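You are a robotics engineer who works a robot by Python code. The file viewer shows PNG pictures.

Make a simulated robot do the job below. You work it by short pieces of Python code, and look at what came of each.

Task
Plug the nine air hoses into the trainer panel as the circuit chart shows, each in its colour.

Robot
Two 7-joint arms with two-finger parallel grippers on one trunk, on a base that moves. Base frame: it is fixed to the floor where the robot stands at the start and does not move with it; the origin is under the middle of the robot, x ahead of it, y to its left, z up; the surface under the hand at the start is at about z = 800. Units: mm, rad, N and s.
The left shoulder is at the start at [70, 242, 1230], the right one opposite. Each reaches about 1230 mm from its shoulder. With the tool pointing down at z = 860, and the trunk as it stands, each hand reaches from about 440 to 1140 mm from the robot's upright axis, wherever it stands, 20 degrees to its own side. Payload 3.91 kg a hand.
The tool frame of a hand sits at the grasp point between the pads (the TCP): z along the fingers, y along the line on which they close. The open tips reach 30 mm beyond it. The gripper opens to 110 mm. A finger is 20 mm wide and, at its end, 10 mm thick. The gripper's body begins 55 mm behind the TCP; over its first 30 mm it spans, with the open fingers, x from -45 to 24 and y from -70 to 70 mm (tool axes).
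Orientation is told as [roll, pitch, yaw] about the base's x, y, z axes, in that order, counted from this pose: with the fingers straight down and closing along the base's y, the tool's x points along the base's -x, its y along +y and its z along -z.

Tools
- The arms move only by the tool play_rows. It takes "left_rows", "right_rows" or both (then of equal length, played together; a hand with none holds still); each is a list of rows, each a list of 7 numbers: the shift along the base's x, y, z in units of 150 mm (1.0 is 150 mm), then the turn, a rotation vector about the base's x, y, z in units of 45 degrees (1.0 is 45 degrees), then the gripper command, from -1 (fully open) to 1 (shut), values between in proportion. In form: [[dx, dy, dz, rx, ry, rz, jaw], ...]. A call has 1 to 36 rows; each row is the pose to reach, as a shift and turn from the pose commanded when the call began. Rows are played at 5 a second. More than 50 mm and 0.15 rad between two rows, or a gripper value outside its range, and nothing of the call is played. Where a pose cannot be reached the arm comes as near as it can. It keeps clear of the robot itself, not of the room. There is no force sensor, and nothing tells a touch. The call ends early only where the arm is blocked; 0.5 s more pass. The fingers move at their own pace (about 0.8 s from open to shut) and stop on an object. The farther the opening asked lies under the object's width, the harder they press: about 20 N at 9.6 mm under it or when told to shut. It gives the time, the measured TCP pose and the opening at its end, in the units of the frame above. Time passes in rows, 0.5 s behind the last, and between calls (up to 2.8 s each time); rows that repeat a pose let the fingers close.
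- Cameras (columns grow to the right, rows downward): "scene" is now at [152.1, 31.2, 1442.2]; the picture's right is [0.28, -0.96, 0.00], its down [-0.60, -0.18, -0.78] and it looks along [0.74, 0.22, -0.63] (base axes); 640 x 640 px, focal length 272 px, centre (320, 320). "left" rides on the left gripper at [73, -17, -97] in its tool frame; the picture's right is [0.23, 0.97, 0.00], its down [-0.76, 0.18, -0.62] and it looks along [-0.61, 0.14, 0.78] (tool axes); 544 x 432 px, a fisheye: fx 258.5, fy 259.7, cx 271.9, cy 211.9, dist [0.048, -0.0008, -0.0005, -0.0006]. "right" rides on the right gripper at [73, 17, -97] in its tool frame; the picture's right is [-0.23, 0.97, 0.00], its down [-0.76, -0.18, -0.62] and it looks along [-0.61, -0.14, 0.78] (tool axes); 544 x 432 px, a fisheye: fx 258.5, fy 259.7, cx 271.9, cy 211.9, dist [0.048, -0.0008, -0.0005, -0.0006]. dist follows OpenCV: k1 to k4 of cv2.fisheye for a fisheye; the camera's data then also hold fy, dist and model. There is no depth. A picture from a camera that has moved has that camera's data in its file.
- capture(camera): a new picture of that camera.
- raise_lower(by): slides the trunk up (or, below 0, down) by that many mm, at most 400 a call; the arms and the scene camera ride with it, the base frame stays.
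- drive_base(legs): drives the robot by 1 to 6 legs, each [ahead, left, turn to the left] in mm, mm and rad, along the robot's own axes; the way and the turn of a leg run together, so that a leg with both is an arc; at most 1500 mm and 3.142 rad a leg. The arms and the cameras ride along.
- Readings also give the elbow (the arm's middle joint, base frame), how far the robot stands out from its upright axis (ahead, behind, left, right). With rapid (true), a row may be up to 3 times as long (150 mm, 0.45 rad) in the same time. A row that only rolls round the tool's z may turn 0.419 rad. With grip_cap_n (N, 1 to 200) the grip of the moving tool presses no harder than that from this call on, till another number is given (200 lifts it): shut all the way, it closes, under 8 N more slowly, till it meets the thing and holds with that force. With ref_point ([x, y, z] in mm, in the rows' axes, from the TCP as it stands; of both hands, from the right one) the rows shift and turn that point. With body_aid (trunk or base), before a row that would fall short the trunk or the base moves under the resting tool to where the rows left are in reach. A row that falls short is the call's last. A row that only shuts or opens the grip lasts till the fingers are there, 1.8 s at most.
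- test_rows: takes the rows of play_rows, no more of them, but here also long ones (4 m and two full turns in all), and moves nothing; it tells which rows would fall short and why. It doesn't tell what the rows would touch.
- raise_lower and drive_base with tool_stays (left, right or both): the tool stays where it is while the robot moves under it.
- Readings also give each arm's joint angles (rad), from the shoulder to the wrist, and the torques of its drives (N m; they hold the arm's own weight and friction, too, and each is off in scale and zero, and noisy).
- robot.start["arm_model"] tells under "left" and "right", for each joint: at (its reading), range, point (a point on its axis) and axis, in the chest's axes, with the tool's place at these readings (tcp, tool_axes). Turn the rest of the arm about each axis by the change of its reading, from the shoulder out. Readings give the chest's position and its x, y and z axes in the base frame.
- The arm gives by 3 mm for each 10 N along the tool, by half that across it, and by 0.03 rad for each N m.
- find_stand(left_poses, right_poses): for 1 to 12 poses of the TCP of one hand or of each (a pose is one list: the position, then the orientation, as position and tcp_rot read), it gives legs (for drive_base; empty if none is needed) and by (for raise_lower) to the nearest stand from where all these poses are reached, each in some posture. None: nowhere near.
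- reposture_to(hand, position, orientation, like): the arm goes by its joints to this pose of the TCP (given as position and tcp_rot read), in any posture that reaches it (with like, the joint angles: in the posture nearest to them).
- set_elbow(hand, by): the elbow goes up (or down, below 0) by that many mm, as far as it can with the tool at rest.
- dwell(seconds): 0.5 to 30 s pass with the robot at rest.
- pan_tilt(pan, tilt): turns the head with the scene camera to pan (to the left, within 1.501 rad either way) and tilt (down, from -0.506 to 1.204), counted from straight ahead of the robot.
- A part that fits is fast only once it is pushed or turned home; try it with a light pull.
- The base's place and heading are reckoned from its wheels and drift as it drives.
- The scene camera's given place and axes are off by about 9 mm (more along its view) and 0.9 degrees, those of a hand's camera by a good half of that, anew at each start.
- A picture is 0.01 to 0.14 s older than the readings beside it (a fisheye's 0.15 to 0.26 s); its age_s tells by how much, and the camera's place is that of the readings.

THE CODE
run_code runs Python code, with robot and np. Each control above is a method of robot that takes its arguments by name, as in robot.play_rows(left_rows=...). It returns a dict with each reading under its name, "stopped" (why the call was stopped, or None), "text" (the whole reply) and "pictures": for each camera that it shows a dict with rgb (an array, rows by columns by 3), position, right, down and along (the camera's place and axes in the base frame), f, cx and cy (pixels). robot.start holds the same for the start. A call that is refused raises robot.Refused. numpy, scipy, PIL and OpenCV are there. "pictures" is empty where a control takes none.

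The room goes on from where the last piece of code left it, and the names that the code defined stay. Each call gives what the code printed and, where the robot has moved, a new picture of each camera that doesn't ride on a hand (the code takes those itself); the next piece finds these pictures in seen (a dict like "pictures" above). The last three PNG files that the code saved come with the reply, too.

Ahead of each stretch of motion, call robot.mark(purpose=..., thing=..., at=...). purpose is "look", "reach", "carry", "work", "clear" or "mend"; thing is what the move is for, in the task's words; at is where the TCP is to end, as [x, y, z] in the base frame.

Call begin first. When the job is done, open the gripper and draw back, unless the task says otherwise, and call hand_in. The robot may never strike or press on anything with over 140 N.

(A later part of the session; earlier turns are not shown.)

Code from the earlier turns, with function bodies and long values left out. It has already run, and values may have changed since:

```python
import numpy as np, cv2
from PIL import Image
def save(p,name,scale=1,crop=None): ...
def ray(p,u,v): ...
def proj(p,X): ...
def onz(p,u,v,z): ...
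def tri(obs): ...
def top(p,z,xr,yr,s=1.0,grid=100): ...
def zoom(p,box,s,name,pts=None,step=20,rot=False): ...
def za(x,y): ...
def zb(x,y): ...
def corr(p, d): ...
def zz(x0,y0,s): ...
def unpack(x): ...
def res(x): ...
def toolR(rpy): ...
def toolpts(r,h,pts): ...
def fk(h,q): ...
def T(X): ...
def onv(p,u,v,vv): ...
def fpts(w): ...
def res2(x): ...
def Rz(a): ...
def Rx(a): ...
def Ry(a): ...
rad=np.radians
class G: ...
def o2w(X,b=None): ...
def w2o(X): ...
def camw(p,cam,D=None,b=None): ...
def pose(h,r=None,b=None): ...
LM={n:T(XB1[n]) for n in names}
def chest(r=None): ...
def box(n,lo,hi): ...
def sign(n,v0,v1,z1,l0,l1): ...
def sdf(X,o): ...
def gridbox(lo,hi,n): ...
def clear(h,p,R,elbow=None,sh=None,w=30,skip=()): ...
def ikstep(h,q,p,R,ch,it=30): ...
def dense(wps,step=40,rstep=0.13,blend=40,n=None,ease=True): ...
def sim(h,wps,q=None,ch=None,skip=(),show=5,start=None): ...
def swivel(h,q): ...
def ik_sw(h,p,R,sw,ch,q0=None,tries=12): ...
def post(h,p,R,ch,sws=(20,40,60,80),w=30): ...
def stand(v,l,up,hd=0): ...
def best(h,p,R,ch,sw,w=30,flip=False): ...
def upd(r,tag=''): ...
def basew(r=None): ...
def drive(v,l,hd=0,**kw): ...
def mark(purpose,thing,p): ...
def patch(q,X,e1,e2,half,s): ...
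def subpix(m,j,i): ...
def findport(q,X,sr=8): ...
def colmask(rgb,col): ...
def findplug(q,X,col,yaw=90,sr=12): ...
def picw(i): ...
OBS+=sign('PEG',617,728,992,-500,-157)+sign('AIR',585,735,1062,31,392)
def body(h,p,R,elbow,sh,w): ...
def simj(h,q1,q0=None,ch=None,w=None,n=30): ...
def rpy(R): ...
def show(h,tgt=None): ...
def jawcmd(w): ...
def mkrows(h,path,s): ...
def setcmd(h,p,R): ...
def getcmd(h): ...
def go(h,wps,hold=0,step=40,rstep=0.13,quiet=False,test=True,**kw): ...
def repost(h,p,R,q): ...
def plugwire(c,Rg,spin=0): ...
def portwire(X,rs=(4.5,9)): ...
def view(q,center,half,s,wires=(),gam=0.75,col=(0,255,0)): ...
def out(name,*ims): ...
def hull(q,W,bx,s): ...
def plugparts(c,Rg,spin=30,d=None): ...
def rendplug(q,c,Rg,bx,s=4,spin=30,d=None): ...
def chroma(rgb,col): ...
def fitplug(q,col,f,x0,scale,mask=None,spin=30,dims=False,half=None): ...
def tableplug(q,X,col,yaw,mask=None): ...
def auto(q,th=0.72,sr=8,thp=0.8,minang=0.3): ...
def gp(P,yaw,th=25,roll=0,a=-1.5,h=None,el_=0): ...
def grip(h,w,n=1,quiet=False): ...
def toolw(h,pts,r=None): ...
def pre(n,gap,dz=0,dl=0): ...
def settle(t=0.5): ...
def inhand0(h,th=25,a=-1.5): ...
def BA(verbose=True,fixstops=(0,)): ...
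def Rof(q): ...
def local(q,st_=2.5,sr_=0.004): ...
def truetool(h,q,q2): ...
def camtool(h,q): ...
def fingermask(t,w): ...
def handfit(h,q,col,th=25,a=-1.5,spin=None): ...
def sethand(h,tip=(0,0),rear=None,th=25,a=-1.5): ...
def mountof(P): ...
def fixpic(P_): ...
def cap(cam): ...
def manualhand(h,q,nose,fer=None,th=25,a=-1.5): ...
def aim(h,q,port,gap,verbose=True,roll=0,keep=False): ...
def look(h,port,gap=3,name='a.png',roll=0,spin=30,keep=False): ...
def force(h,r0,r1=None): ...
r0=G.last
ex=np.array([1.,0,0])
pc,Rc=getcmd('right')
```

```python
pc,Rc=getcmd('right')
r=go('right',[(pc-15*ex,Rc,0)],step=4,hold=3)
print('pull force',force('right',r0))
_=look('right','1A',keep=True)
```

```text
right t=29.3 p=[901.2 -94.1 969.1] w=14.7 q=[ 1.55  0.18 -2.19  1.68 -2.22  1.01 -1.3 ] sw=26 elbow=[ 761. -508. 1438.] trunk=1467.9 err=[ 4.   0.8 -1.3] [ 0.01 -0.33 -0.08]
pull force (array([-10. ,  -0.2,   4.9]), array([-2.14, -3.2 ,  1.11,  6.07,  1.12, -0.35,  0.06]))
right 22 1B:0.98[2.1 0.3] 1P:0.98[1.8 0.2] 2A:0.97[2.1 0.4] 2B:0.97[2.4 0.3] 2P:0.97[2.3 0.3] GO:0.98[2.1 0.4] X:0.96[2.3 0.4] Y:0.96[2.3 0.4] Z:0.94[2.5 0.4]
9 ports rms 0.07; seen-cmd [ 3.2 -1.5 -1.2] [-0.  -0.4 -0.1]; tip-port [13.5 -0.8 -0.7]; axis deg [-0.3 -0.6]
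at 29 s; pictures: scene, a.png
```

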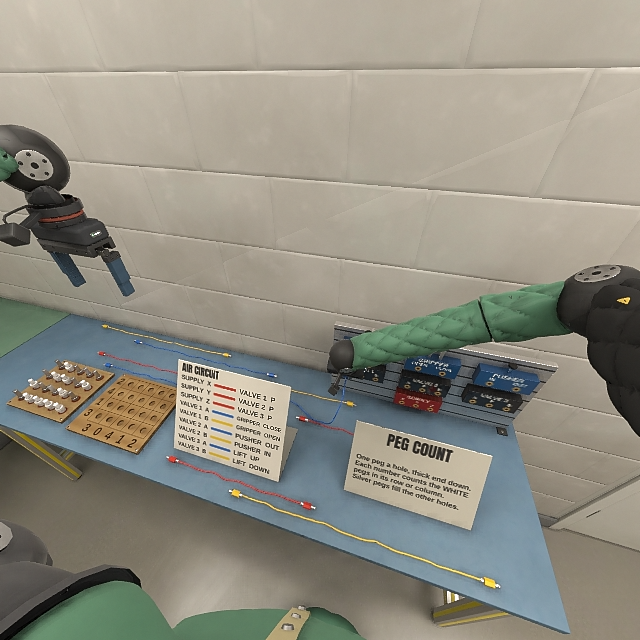

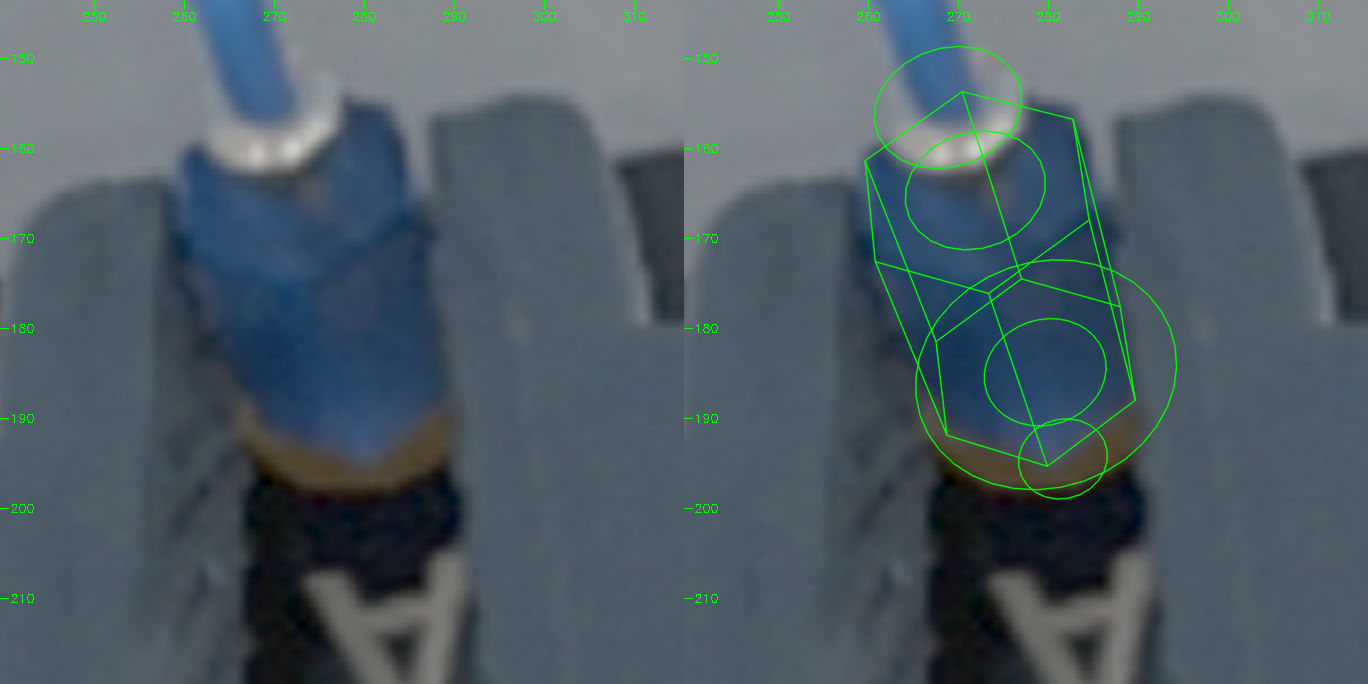

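```python
pc,Rc=getcmd('right')
r=go('right',[(pc+12*ex,Rc,0)],step=4,hold=1,quiet=True); print('push force',force('right',r0))
r=go('right',[(pc+5.5*ex,Rc,0)],step=4,hold=1); print('force',force('right',r0))
_=look('right','1A',keep=True)
G.free.discard('1A')
def addplug(n): OBS.append(box('plug'+n,LM[n]+[-34,-8,-8],LM[n]+[0,8,8]))
pc,Rc=getcmd('right'); B=LM['R3r']
for dv,ro in((20,0),(30,0),(12,5),(12,-5)):
    w=[(pc,Rc,32),(pc-45*Rc[:,2],Rc,32),(*gp([850,-220,1010],-45),50),(*gp(B+[dv+15,20,150],-90),76),(*gp(B+[dv+5,0,45],-90,roll=ro),76),(*gp(B+[dv,0,0],-90,roll=ro),76)]
    sim('right',w,show=7,skip=[('finger','valve'),('finger','table')])
```

```text
push force (array([16.5,  2.6,  2.8]), array([10.3 ,  3.85,  4.28, -9.64, -2.94,  0.3 , -0.16]))
right t=31.7 p=[902.6 -94.5 969.8] w=14.7 q=[ 1.55  0.18 -2.18  1.67 -2.2   1.   -1.32] sw=26 elbow=[ 760. -503. 1437.] trunk=1468.6 err=[-0.1  0.4 -0.6] [-0.16  0.3  -0.27]
force (array([2.6, 1.2, 3.2]), array([ 3.7 ,  0.74,  1.81, -0.97, -0.79, -0.1 , -0.05]))
right 23 1B:0.98[2.5 0.9] 1P:0.98[2.  0.8] 2A:0.98[3.3 0.9] 2B:0.97[4.  0.8] 2P:0.97[3.6 0.8] GO:0.98[2.9 0.3] X:0.97[3.7 1.7] Y:0.96[4.1 1.7] Z:0.95[4.6 1.7]
9 ports rms 0.06; seen-cmd [-0.4 -1.4 -0.9] [-0.1  0.4 -0.3]; tip-port [15.1 -0.9 -0.9]; axis deg [-0.5 -1.4]
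right q [ 1.31  0.53 -2.16  1.66 -2.03  1.32 -0.19] elbow [ 689. -680. 1327.] err 0.3 | housing/top 10@0/33, finger/PEGfoot 13@32/33, wrist/PEG 18@32/33, housing/PEGprop 18@32/33, finger/PEGprop 25@32/33, housing/PEG 26@30/33, housing/gadget 27@1/33
right q [ 1.32  0.52 -2.16  1.64 -2.03  1.32 -0.21] elbow [ 690. -677. 1328.] err 0.3 | housing/top 10@0/33, finger/PEGfoot 23@32/33, housing/gadget 27@1/33, wrist/PEG 28@32/33, housing/PEGprop 28@32/33, housing/valve 30@26/33, wrist/top 30@27/33
right q [ 1.31  0.54 -2.18  1.71 -2.14  1.32 -0.08] elbow [ 686. -686. 1328.] err 0.3 | wrist/PEG -7@32/33, housing/PEGprop 1@32/33, finger/PEGfoot 5@32/33, housing/PEG 9@29/33, finger/PEGprop 10@32/33, housing/top 10@0/33, forearm/PEG 15@32/33
right q [ 1.31  0.52 -2.15  1.64 -1.95  1.34 -0.26] elbow [ 689. -678. 1326.] err 0.3 | finger/PEGfoot 5@32/33, housing/top 10@0/33, housing/PEGprop 16@32/33, finger/PEGprop 19@32/33, housing/PEG 25@27/33, housing/gadget 27@1/33, wrist/PEG 27@32/33
at 32 s; pictures: scene, a.png
```

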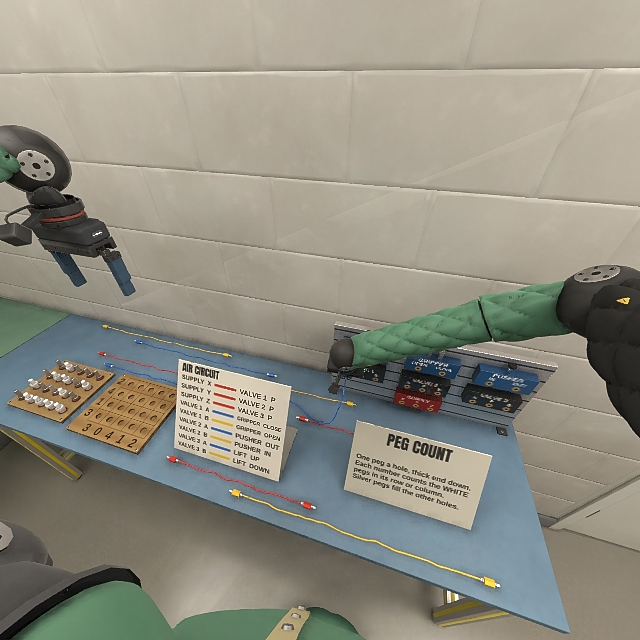

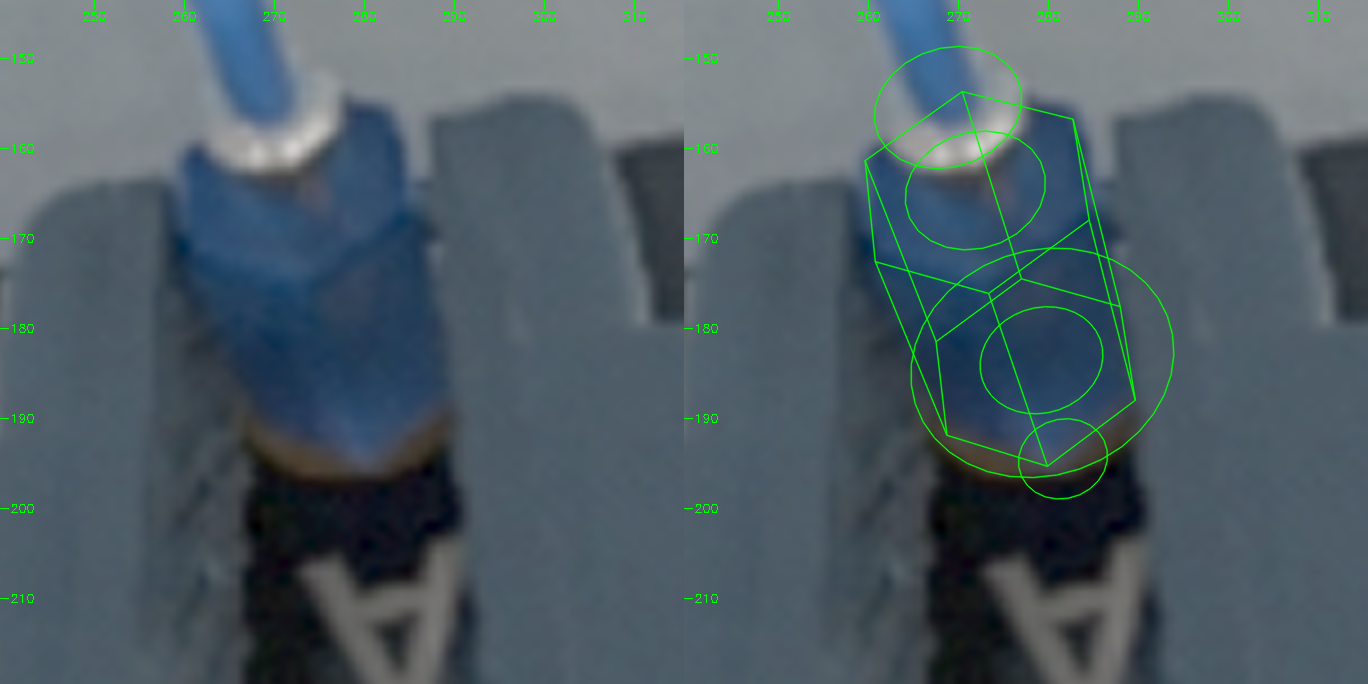

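```python
addplug('1A')
pc,Rc=getcmd('right'); B=LM['R3r']
mark('clear','blue air hose',pc-45*Rc[:,2])
grip('right',32,quiet=True)
mark('reach','red air hose',gp(B+[20,0,0],-90)[0])
w=[(pc-45*Rc[:,2],Rc,32),(*gp([850,-220,1010],-45),50),(*gp(B+[35,20,150],-90),70),(*gp(B+[25,0,40],-90),70)]
r=go('right',w,hold=2)
def looktable(h,X,col,yaw,name='a.png'):
    q=cap(h); P,yw,c=tableplug(q,X,col,yaw); print('plug',np.round(P,1),'yaw',round(yw,1),'cost',round(c,2),'moved',np.round(P-X,1))
    full=cv2.resize(np.clip(255*(q['rgb']/255.)**0.75,0,255).astype(np.uint8),(882,700),interpolation=cv2.INTER_CUBIC)
    out(name,full,view(q,proj(q,P),35,10,plugwire(P,Rz(rad(yw)),30))); return P,yw
P,yw=looktable('right',B,'R',-90)
s=cap('scene'); zoom(s,(230,330,530,500),5,'b.png');
```

```text
right t=36.4 p=[ 815.6 -398.4  872.6] w=69.8 q=[ 1.38  0.56 -2.16  1.74 -2.01  1.36 -0.18] sw=22 elbow=[ 686. -698. 1355.] trunk=1466.8 err=[-0.5 -0.8 -0.4] [ 0.08  0.05 -0.05]
plug [ 791.  -409.7  807. ] yaw -91.0 cost 0.54 moved [-0.1  2.1 -0.1]
at 36 s; pictures: scene, a.png, b.png
```

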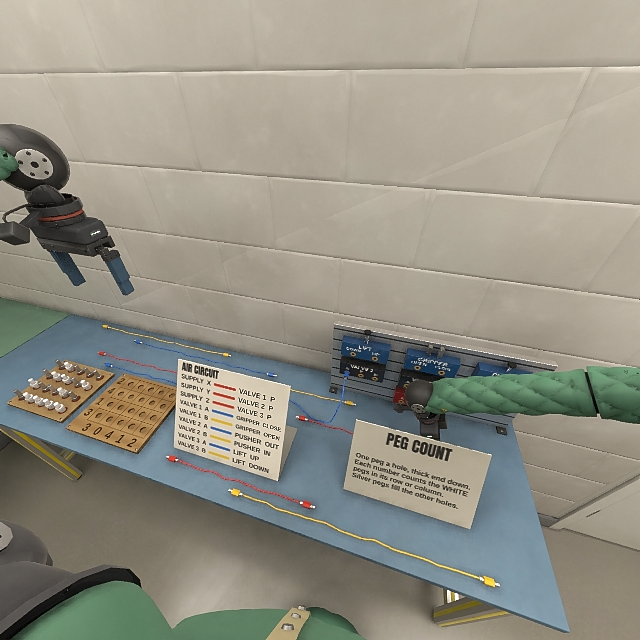

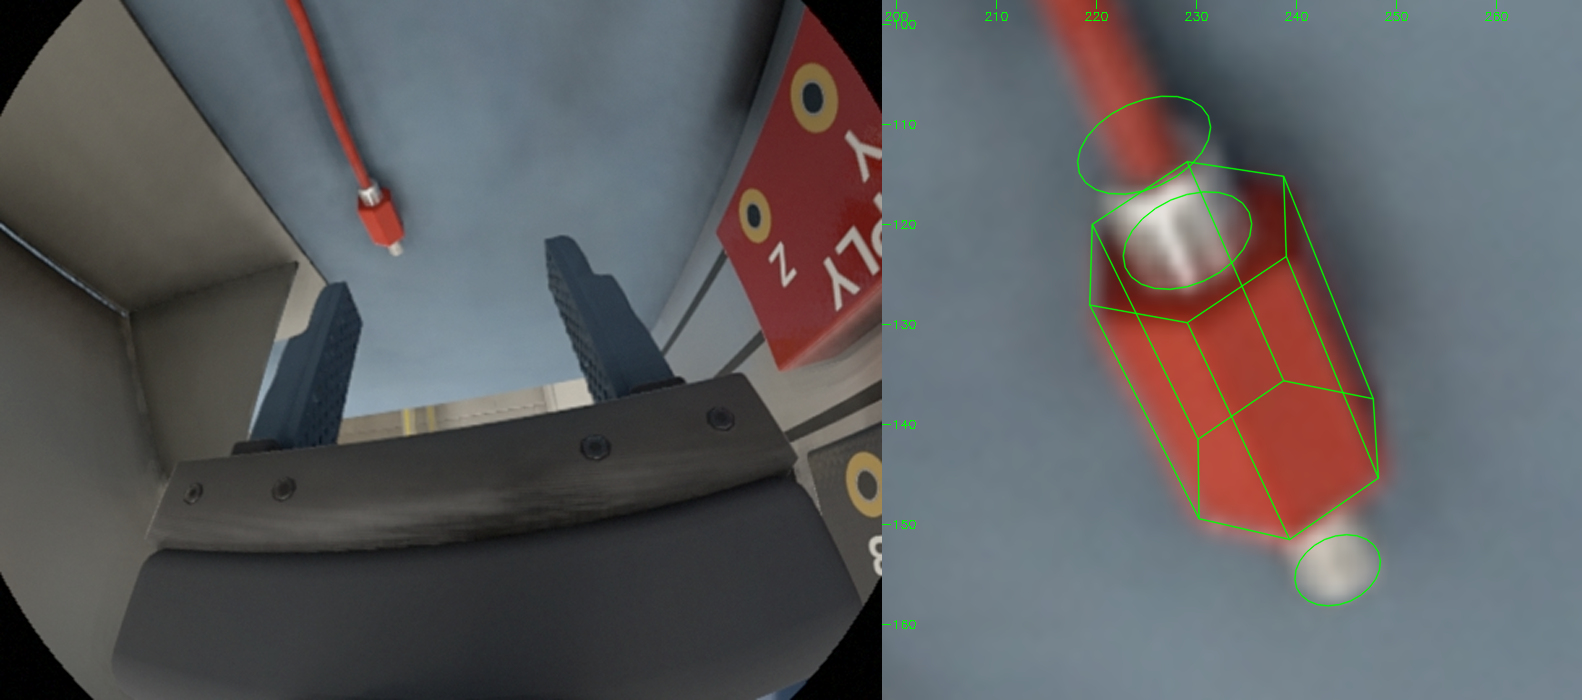

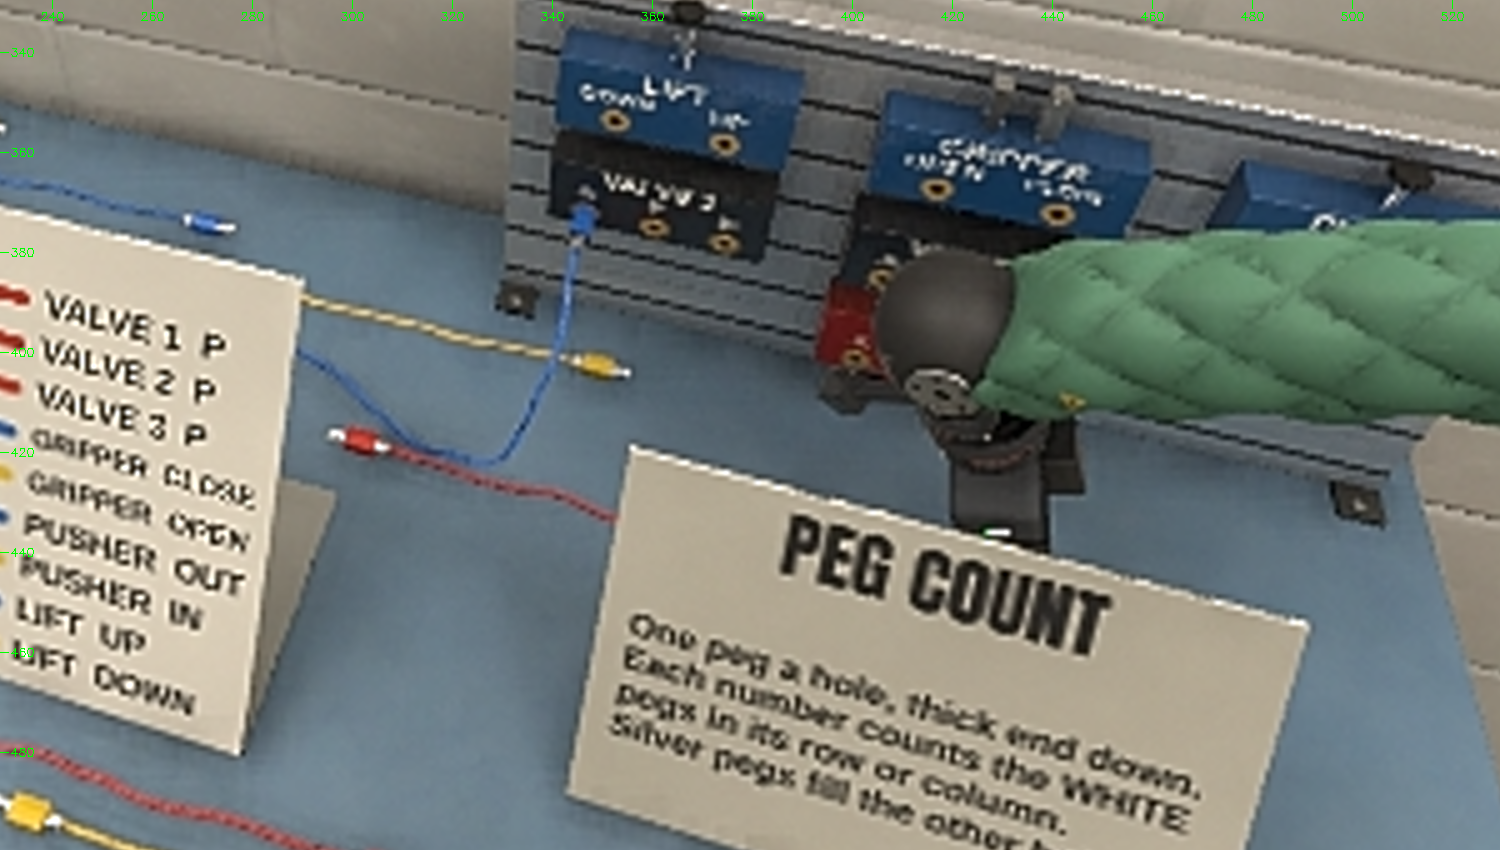

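```python
G.still-={'R3r','R3l'}
def take(h,P,yaw,w,a=-2.5,th=25,roll=0,dz=0):
    g=gp(np.asarray(P)+[0,0,dz],yaw,th,roll,a=a)
    go(h,[(g[0]+[0,0,10],g[1],w),(*g,w,0.4)]); r=grip(h,0,n=1 if w<45 else 2)
    wd=r[h+'_gripper_width']; assert 13.5<wd<16.5,wd
take('right',[811,-410.7,807],-90,66)
w=[(*gp([825,-420,880],-90),0),(*gp([840,-505,955],-55),0),(*gp(pre('3P',35),0),0),(*gp(pre('3P',8),0),0,0.5)]
sim('right',w,show=5)
mark('carry','red air hose',gp(pre('3P',-13),0)[0])
r=go('right',w,hold=3,step=30,rstep=0.12)
sethand('right',(-0.5,-1.0),a=-2)
p1,R1,q=look('right','3P')
zoom(q,(0,0,544,432),2.5,'b.png');
```

```text
right t=37.4 p=[ 810.9 -396.8  833.9] w=66.1 q=[ 1.32  0.53 -2.17  1.68 -2.04  1.33 -0.18] sw=22 elbow=[ 688. -685. 1329.] trunk=1466.8 err=[-0.1 -1.3  1. ] [-0.04  0.05  0.01]
right t=38.6 p=[ 811.2 -396.8  833.6] w=15.0 q=[ 1.32  0.53 -2.16  1.68 -2.04  1.33 -0.18] sw=22 elbow=[ 687. -685. 1327.] trunk=1466.8 err=[ 0.2 -1.3  0.7] [-0.1   0.16  0.13]
right q [ 1.71  0.87 -2.46  1.9  -2.39  0.68 -1.61] elbow [ 591. -838. 1490.] err 0.3 | housing/PEGprop 22@0/29, finger/table 23@0/29, cam/PEG 23@22/29, finger/valve 24@28/29, housing/PEG 25@7/29
right t=43.3 p=[ 878.5 -543.5  968.7] w=14.8 q=[ 1.49  1.   -2.13  1.91 -2.37  0.82 -1.81] sw=22 elbow=[ 541. -877. 1423.] trunk=1470.2 err=[1.6 0.7 0.3] [-0.1   0.02  0.05]
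right 26 2B:0.98[0.2 0.5] 2P:0.98[-0.3  0.5] 3A:0.98[1.5 0.7] X:0.97[-1.3  1.4] Y:0.98[-0.8  1.5] Z:0.98[-0.2  1.6]
6 ports rms 0.06; seen-cmd [-1.6 -1.2  0.7] [0.  0.1 0.1]; tip-port [-9.2 -1.6 -0.3]; axis deg [ 0.1 -0.1]
at 43 s; pictures: scene, a.png, b.png
```

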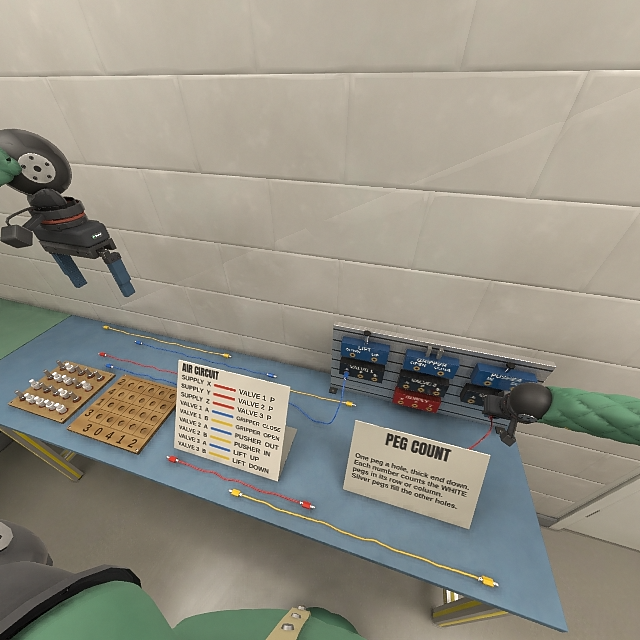

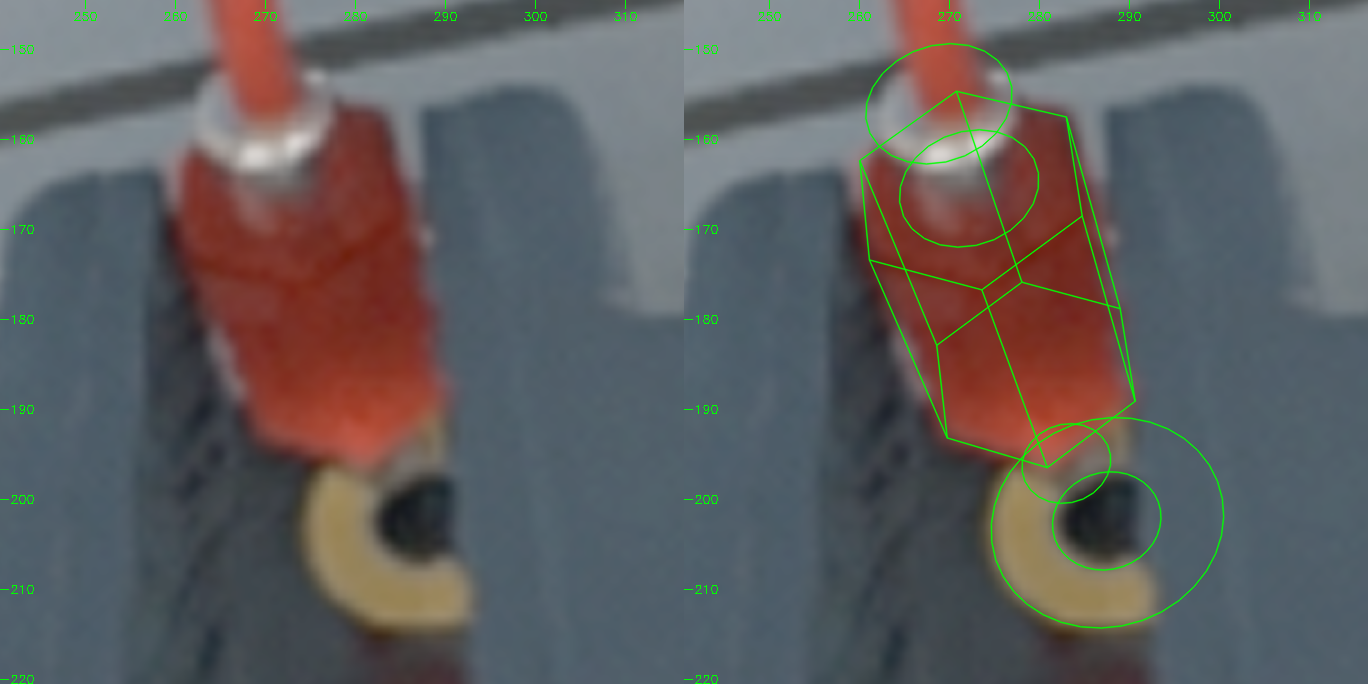

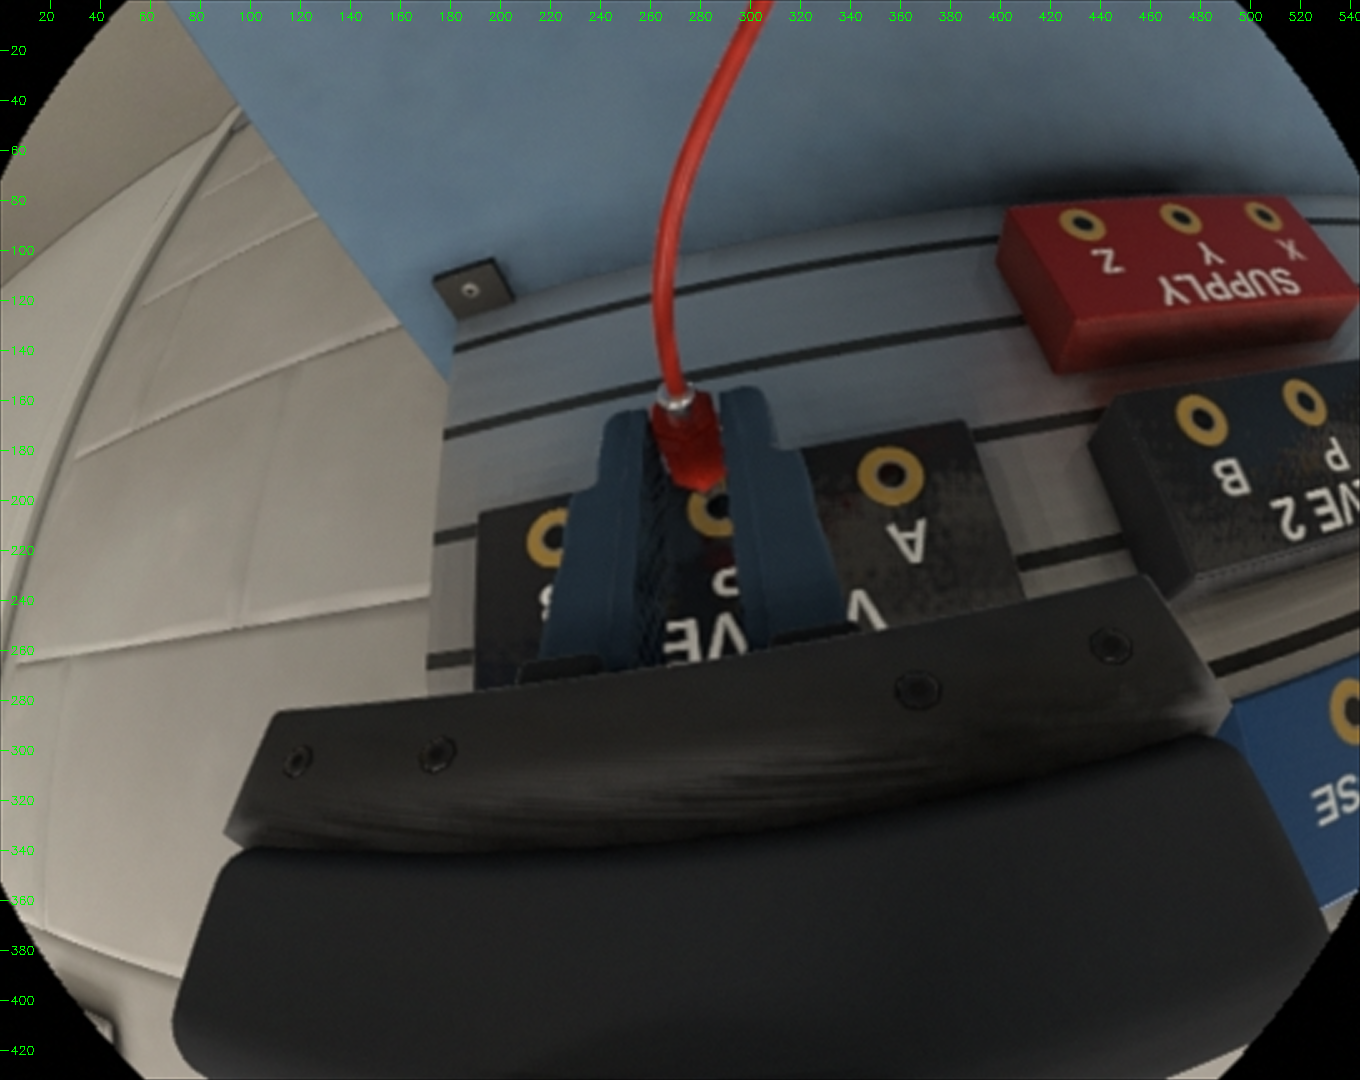

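```python
def depth(h,port,name=None,spin=30):
    q=cap(h); import io,contextlib
    with contextlib.redirect_stdout(io.StringIO()): auto(q,th=0.93,sr=7,thp=2)
    p1,R1,q2=aim(h,q,port,0,keep=True); pt,Rt=truetool(h,q,q2); cc,RR=G.hand[h]; c=proj(q2,pt+Rt@(cc+8*RR[:,0]))
    G.pics[q['id']]['obs']={}; G.pics[q['id']]['raw']=dict(G.pics[q['id']]['raw'])
    return G.tip.copy(),(pt-getcmd(h)[0]),view(q2,c,34,7,gam=0.55)
def insert(h,port,p1,R1,thing,gap=3,pull=8.5):
    r0=G.last; ims=[]; mark('work',thing,p1+(gap+14)*ex); G.free.discard(port)
    go(h,[(p1,R1,0),(p1+(gap+9)*ex,R1,0)],step=4.5,hold=1,quiet=True)
    tip,dv,im=depth(h,port); ims.append(im); print('  force',force(h,r0)[0])
    if tip[0]<3.0: out('a.png',*ims); print('NOT ENTERED'); return False
    pc,Rc=getcmd(h)
    go(h,[(pc+12*ex,Rc,0)],step=4.5,hold=2,quiet=True)
    tip,dv,im=depth(h,port); ims.append(im); F=force(h,r0)[0]; print('  force',F)
    if F[0]<13.5:
        pc,Rc=getcmd(h); go(h,[(pc+2.5*ex,Rc,0)],step=4.5,hold=2,quiet=True)
        tip,dv,im=depth(h,port); ims[-1]=im; F=force(h,r0)[0]; print('  force',F)
    pc,Rc=getcmd(h); back=0.39*F[0]+1.8
    go(h,[(pc-back*ex,Rc,0)],step=4.5,hold=2,quiet=True)
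    tip2,dv,im=depth(h,port); ims.append(im); print('  pull',force(h,r0)[0],'moved',round(tip2[0]-tip[0],2),'w',G.last[h+'_gripper_width'])
    out('a.png',*ims); return True
insert('right','3P',p1,R1,'red air hose')
```

```text
7 ports rms 0.07; seen-cmd [-4.5 -1.2  0.9] [0.1 0.5 0.1]; tip-port [ 5.9 -0.1 -0.1]; axis deg [-0.4 -0.4]
  force [ 5.8  0.2 -0.6]
6 ports rms 0.06; seen-cmd [-7.8 -1.2  0.9] [0.  1.3 0. ]; tip-port [14.2 -0.1 -0.7]; axis deg [-0.4 -1.2]
  force [19.9  1.2 -2.3]
6 ports rms 0.06; seen-cmd [ 1.5 -1.1  0.1] [-0.1  0.1 -0. ]; tip-port [14.6 -0.1 -0.6]; axis deg [-0.4 -0. ]
  pull [-6.3  1.1  1.2] moved 0.35 w 14.6
at 48 s; pictures: scene, a.png
```

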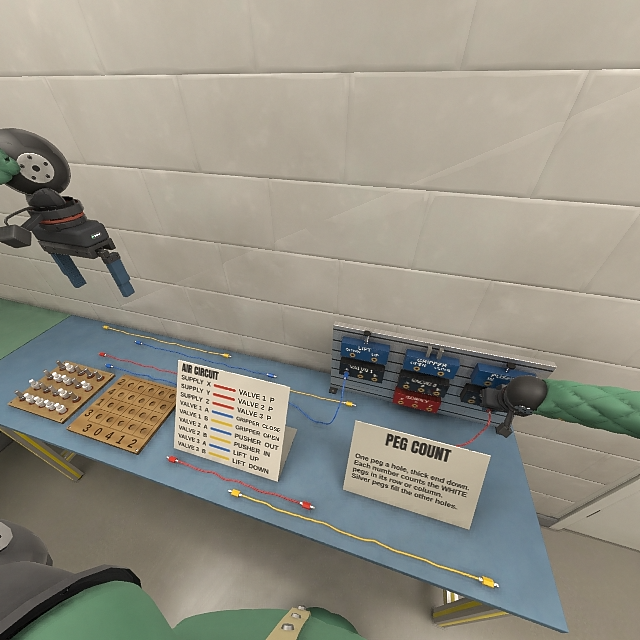

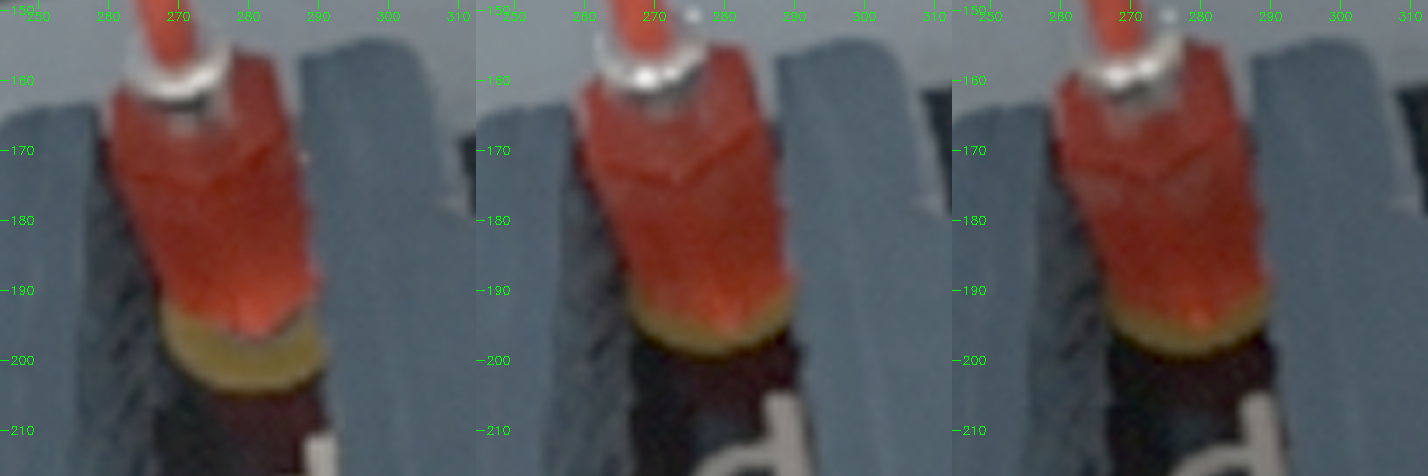

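```python
n=len(G.pics); print(n)
ims=[view(picw(i),(275,178),26,10,gam=0.55) for i in (23,n-2,n-1)]
out('a.png',*ims)
ims=[]
for i in (23,n-2,n-1):
    q=dict(picw(i)); g=cv2.cvtColor(q['rgb'],cv2.COLOR_RGB2GRAY).astype(float); g=np.clip((g-10)*255/130,0,255).astype(np.uint8); q['rgb']=np.dstack([g]*3); ims.append(view(q,(275,178),26,10,gam=0.7))
out('b.png',*ims)
```

```text
30
at 48 s; pictures: a.png, b.png
```

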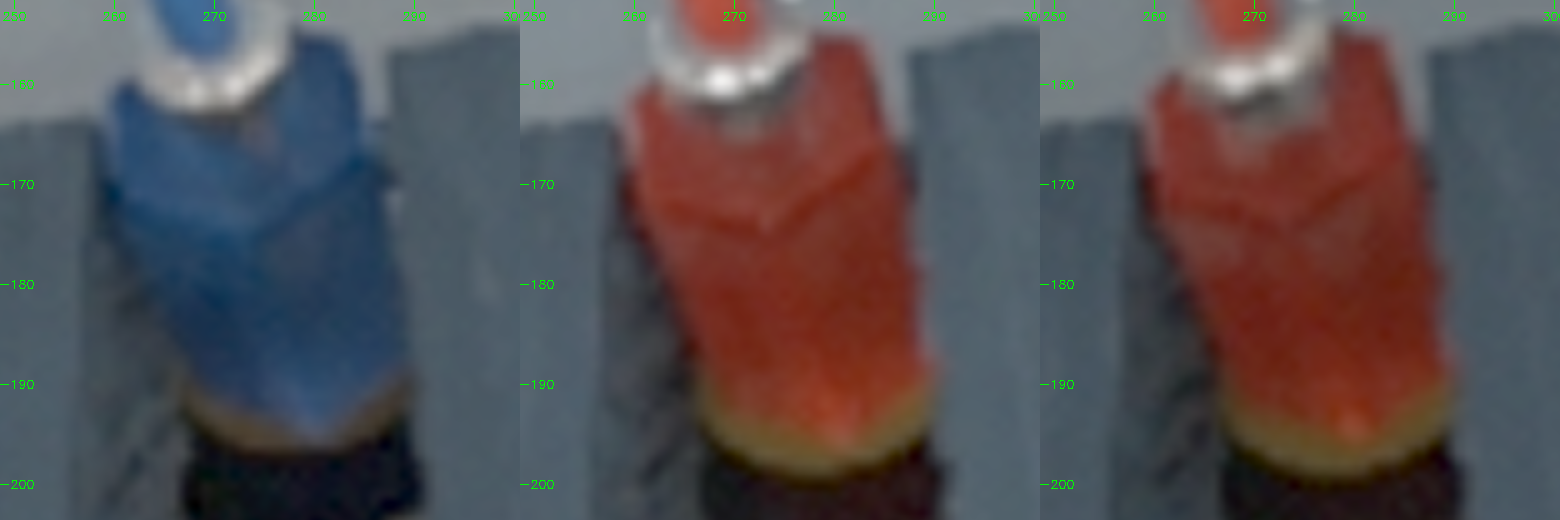

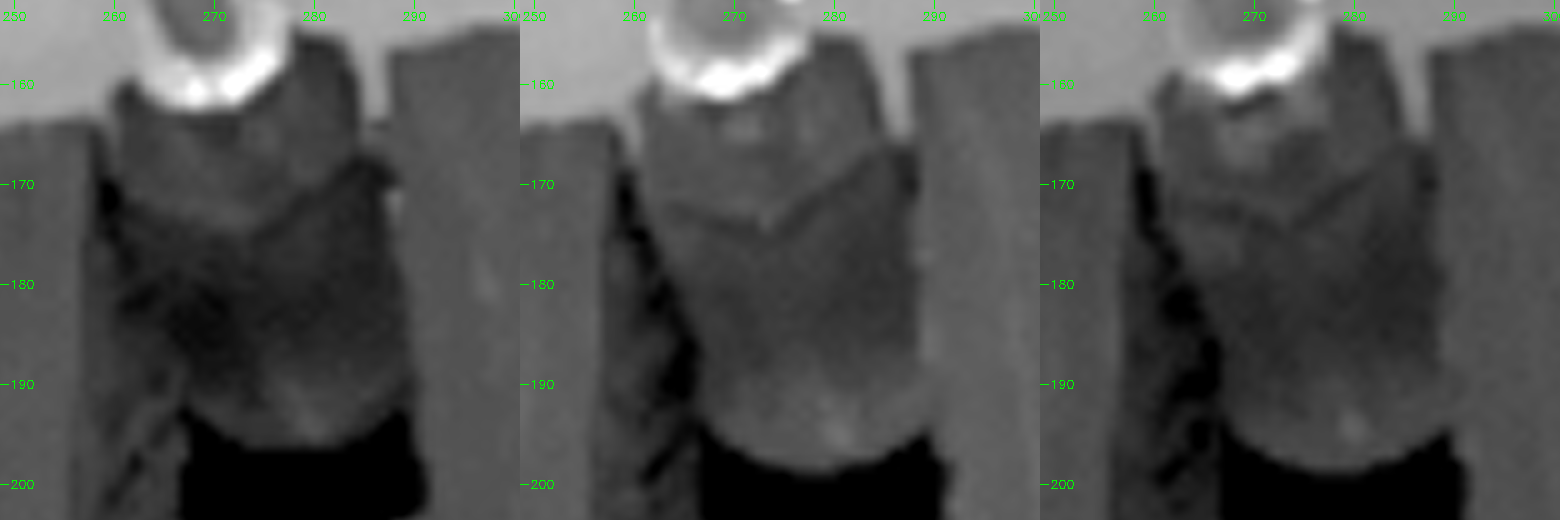

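```python
r0=[x for t,x in G.log if t=='go' and abs(x['t']-43.3)<0.2][0]
pc,Rc=getcmd('right')
go('right',[(pc+10*ex+[0,0,0.7],Rc,0)],step=4.5,hold=5,quiet=True)
tip,dv,im=depth('right','3P'); print(force('right',r0))
n=len(G.pics)
ims=[view(picw(i),(275,178),26,10,gam=0.55) for i in (23,n-2,n-1)]
out('a.png',*ims)
```

```text
6 ports rms 0.05; seen-cmd [-7.8 -1.2  0.1] [-0.   1.3  0. ]; tip-port [14.7 -0.1 -0.8]; axis deg [-0.4 -1.2]
(array([19.7,  1.7, -2.7]), array([10.07, -3.85,  7.01, -8.09, -2.14, -1.45, -0.14]))
at 50 s; pictures: scene, a.png
```

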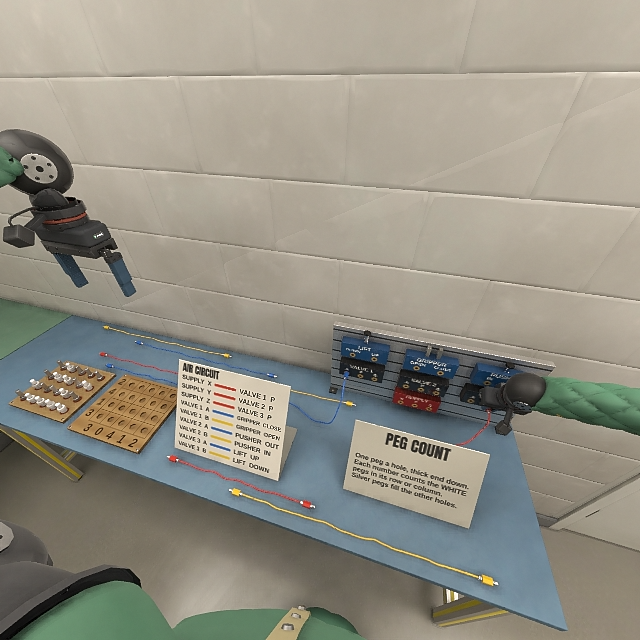

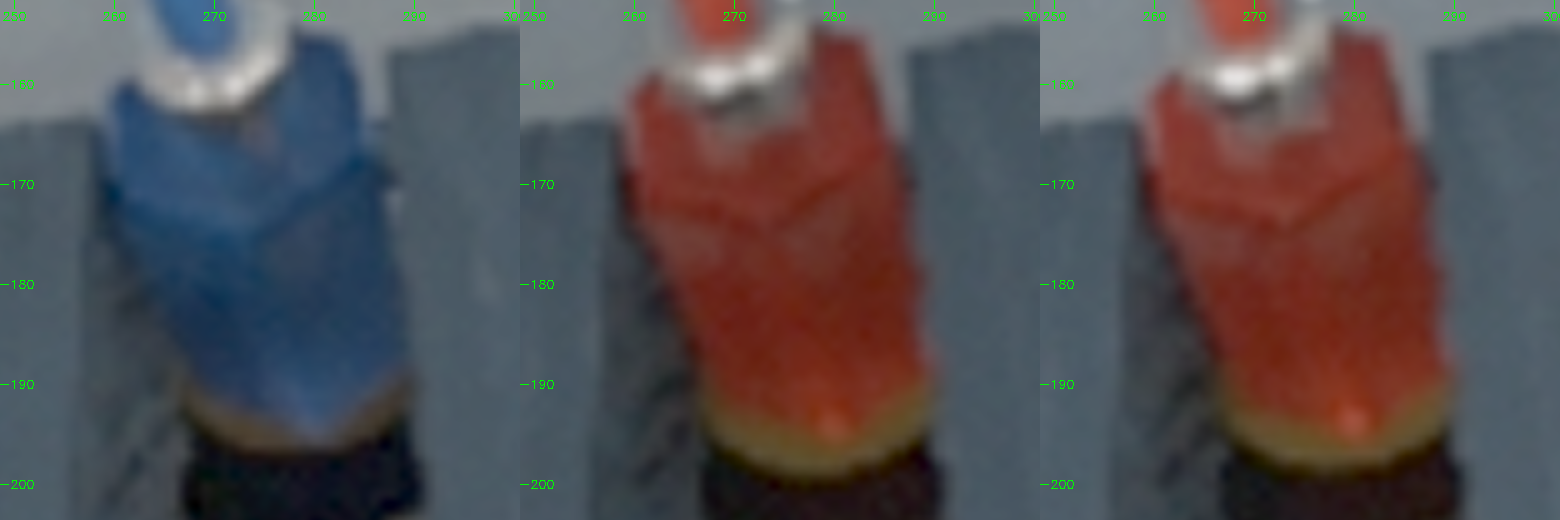

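```python
pc,Rc=getcmd('right'); addplug('3P')
mark('clear','red air hose',pc-7*ex-45*Rc[:,2])
go('right',[(pc-7*ex,Rc,0)],step=7,quiet=True)
grip('right',32,n=2,quiet=True)
q=cap('right')
out('b.png',view(picw(23),(275,178),26,10,gam=0.55),view(q,(275,178),26,10,gam=0.55))
pl=cap('left'); auto(pl,th=0.85)
Image.fromarray(top(pl,807,(600,1050),(-600,200),1.8,50)).save('a.png')
```

```text
left 32 1B:0.89[-1.   0.1] 1P:0.87[-0.8  0.5] 2B:0.86[-1.8  2. ] LD:0.87[-1.4 -0.1] X:0.88[-1.8 -0.3] B1l:0.95[-0.2 -1.  -0.1] B2l:0.90[-7.9 -0.5 -3.3] B3r:0.92[ 0.3 -1.2  0.1] R1l:0.97[-0.2 -0.9  0. ] R1r:0.98[-0.3 -1.1  0. ] R2l:0.98[-0.5 -1.1 -0.2] R2r:0.97[-0.3 -0.7 -0.1] Y2l:0.98[ 0.1 -0.3  0. ] Y2r:0.98[ 0.5 -1.7  0.2] Y3l:0.97[-0.6 -2.6 -0.4] Y3r:0.98[ 0.2 -0.2  0.1]
at 51 s; pictures: scene, b.png, a.png
```

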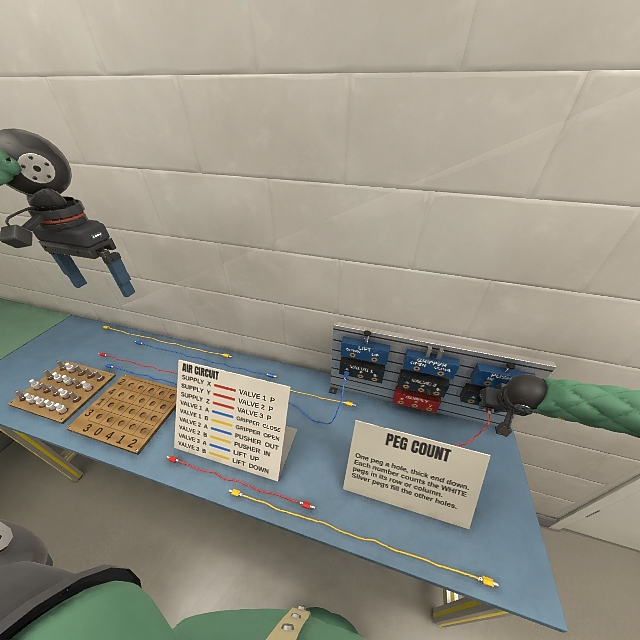

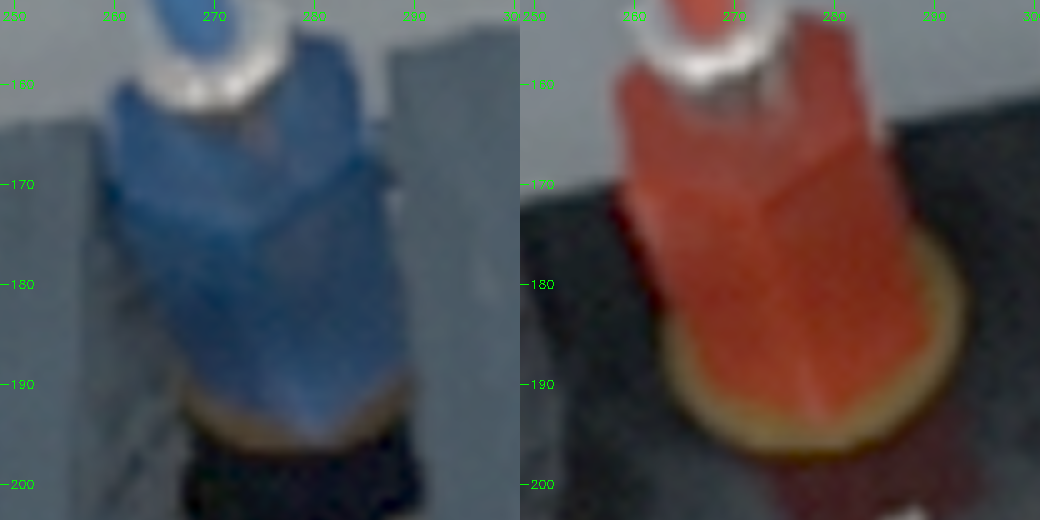

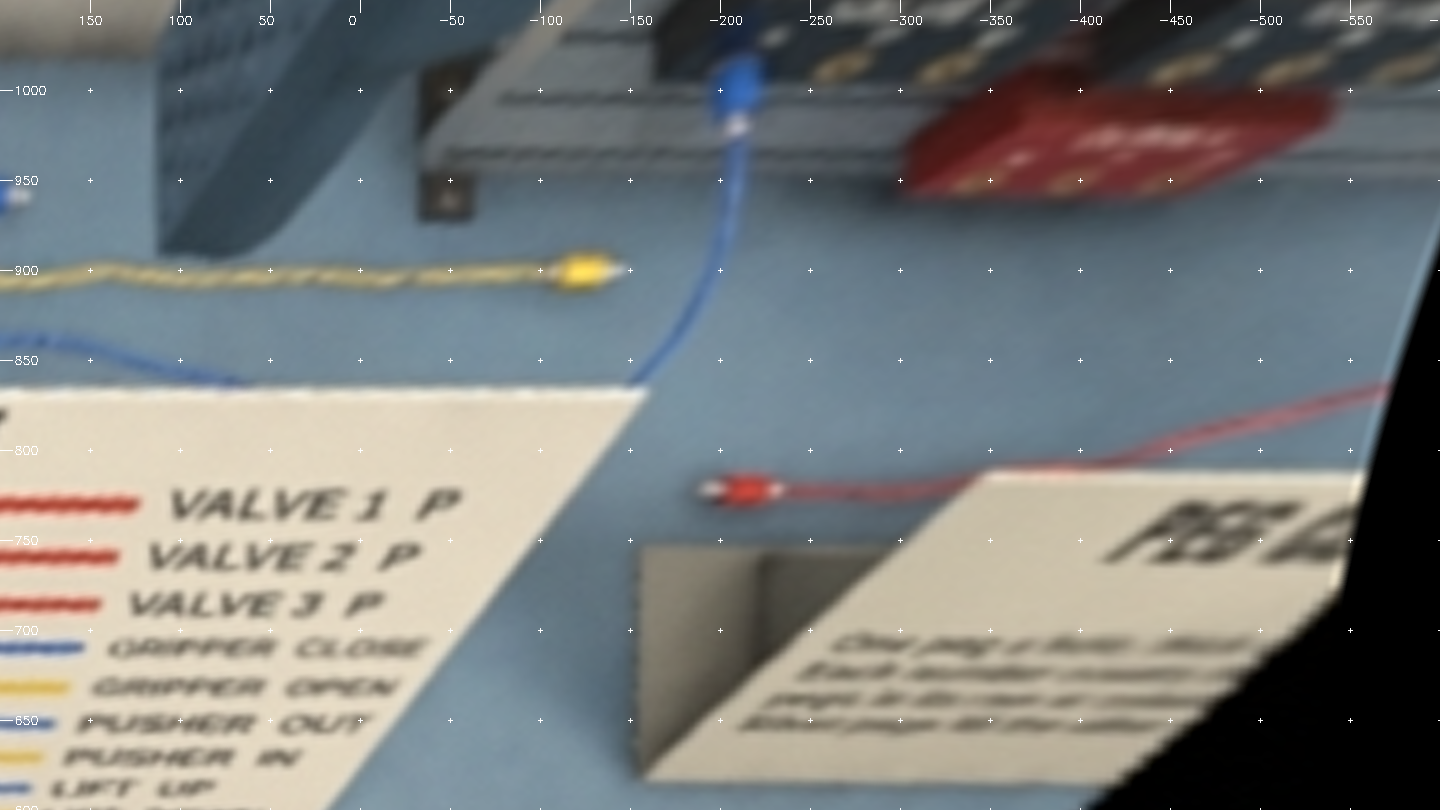

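```python
G.pics[32]['obs']={}; G.still.discard('B2l')
q=picw(31); auto(q,th=0.93); q2=local(q); G.pics[31]['obs']={}
qb=local(picw(23))
out('b.png',view(qb,(275,178),26,14,plugwire(LM['1A']-11*ex,np.eye(3),30)+portwire(LM['1A'],(9,)),gam=0.55),view(q2,(275,178),26,14,plugwire(LM['3P']-11*ex,np.eye(3),30)+portwire(LM['3P'],(9,)),gam=0.55))
B=np.array([778,-213,807.]); pc,Rc=getcmd('right')
for dv in (25,33):
    w=[(pc-45*Rc[:,2],Rc,32),(*gp([850,-380,1020],40),50),(*gp(B+[dv+15,-20,150],90),2*dv+26),(*gp(B+[dv+5,0,40],90),2*dv+26),(*gp(B+[dv,0,0],90),2*dv+26)]
    q_,s_=sim('right',w,show=7,skip=[('finger','valve'),('finger','table'),('housing','top'),('finger','plug3P')])
```

```text
right 31 2B:0.98[-0.8 -0.3] 2P:0.96[-1.5 -0.4] 3A:0.99[ 0.6 -0.2] X:0.96[-2.4  0.9] Y:0.97[-1.8  0.9] Z:0.97[-1.1  1. ]
right q [ 1.59  0.23 -2.57  1.68 -1.88  0.07 -3.  ] elbow [ 755. -543. 1447.] err 113.9 | finger/PEGfoot 5@32/33, wrist/PEG 10@32/33, housing/PEGprop 10@32/33, finger/PEGprop 17@32/33, housing/PEG 18@29/33, housing/gadget 28@1/33, finger/PEG 29@27/33
right q [ 1.6   0.21 -2.57  1.67 -1.87  0.05 -3.  ] elbow [ 757. -534. 1453.] err 129.0 | finger/PEGfoot 5@32/33, housing/PEGprop 17@32/33, finger/PEGprop 17@32/33, wrist/PEG 18@32/33, housing/PEG 26@29/33, housing/gadget 28@1/33, finger/PEG 29@27/33
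at 51 s; pictures: b.png
```

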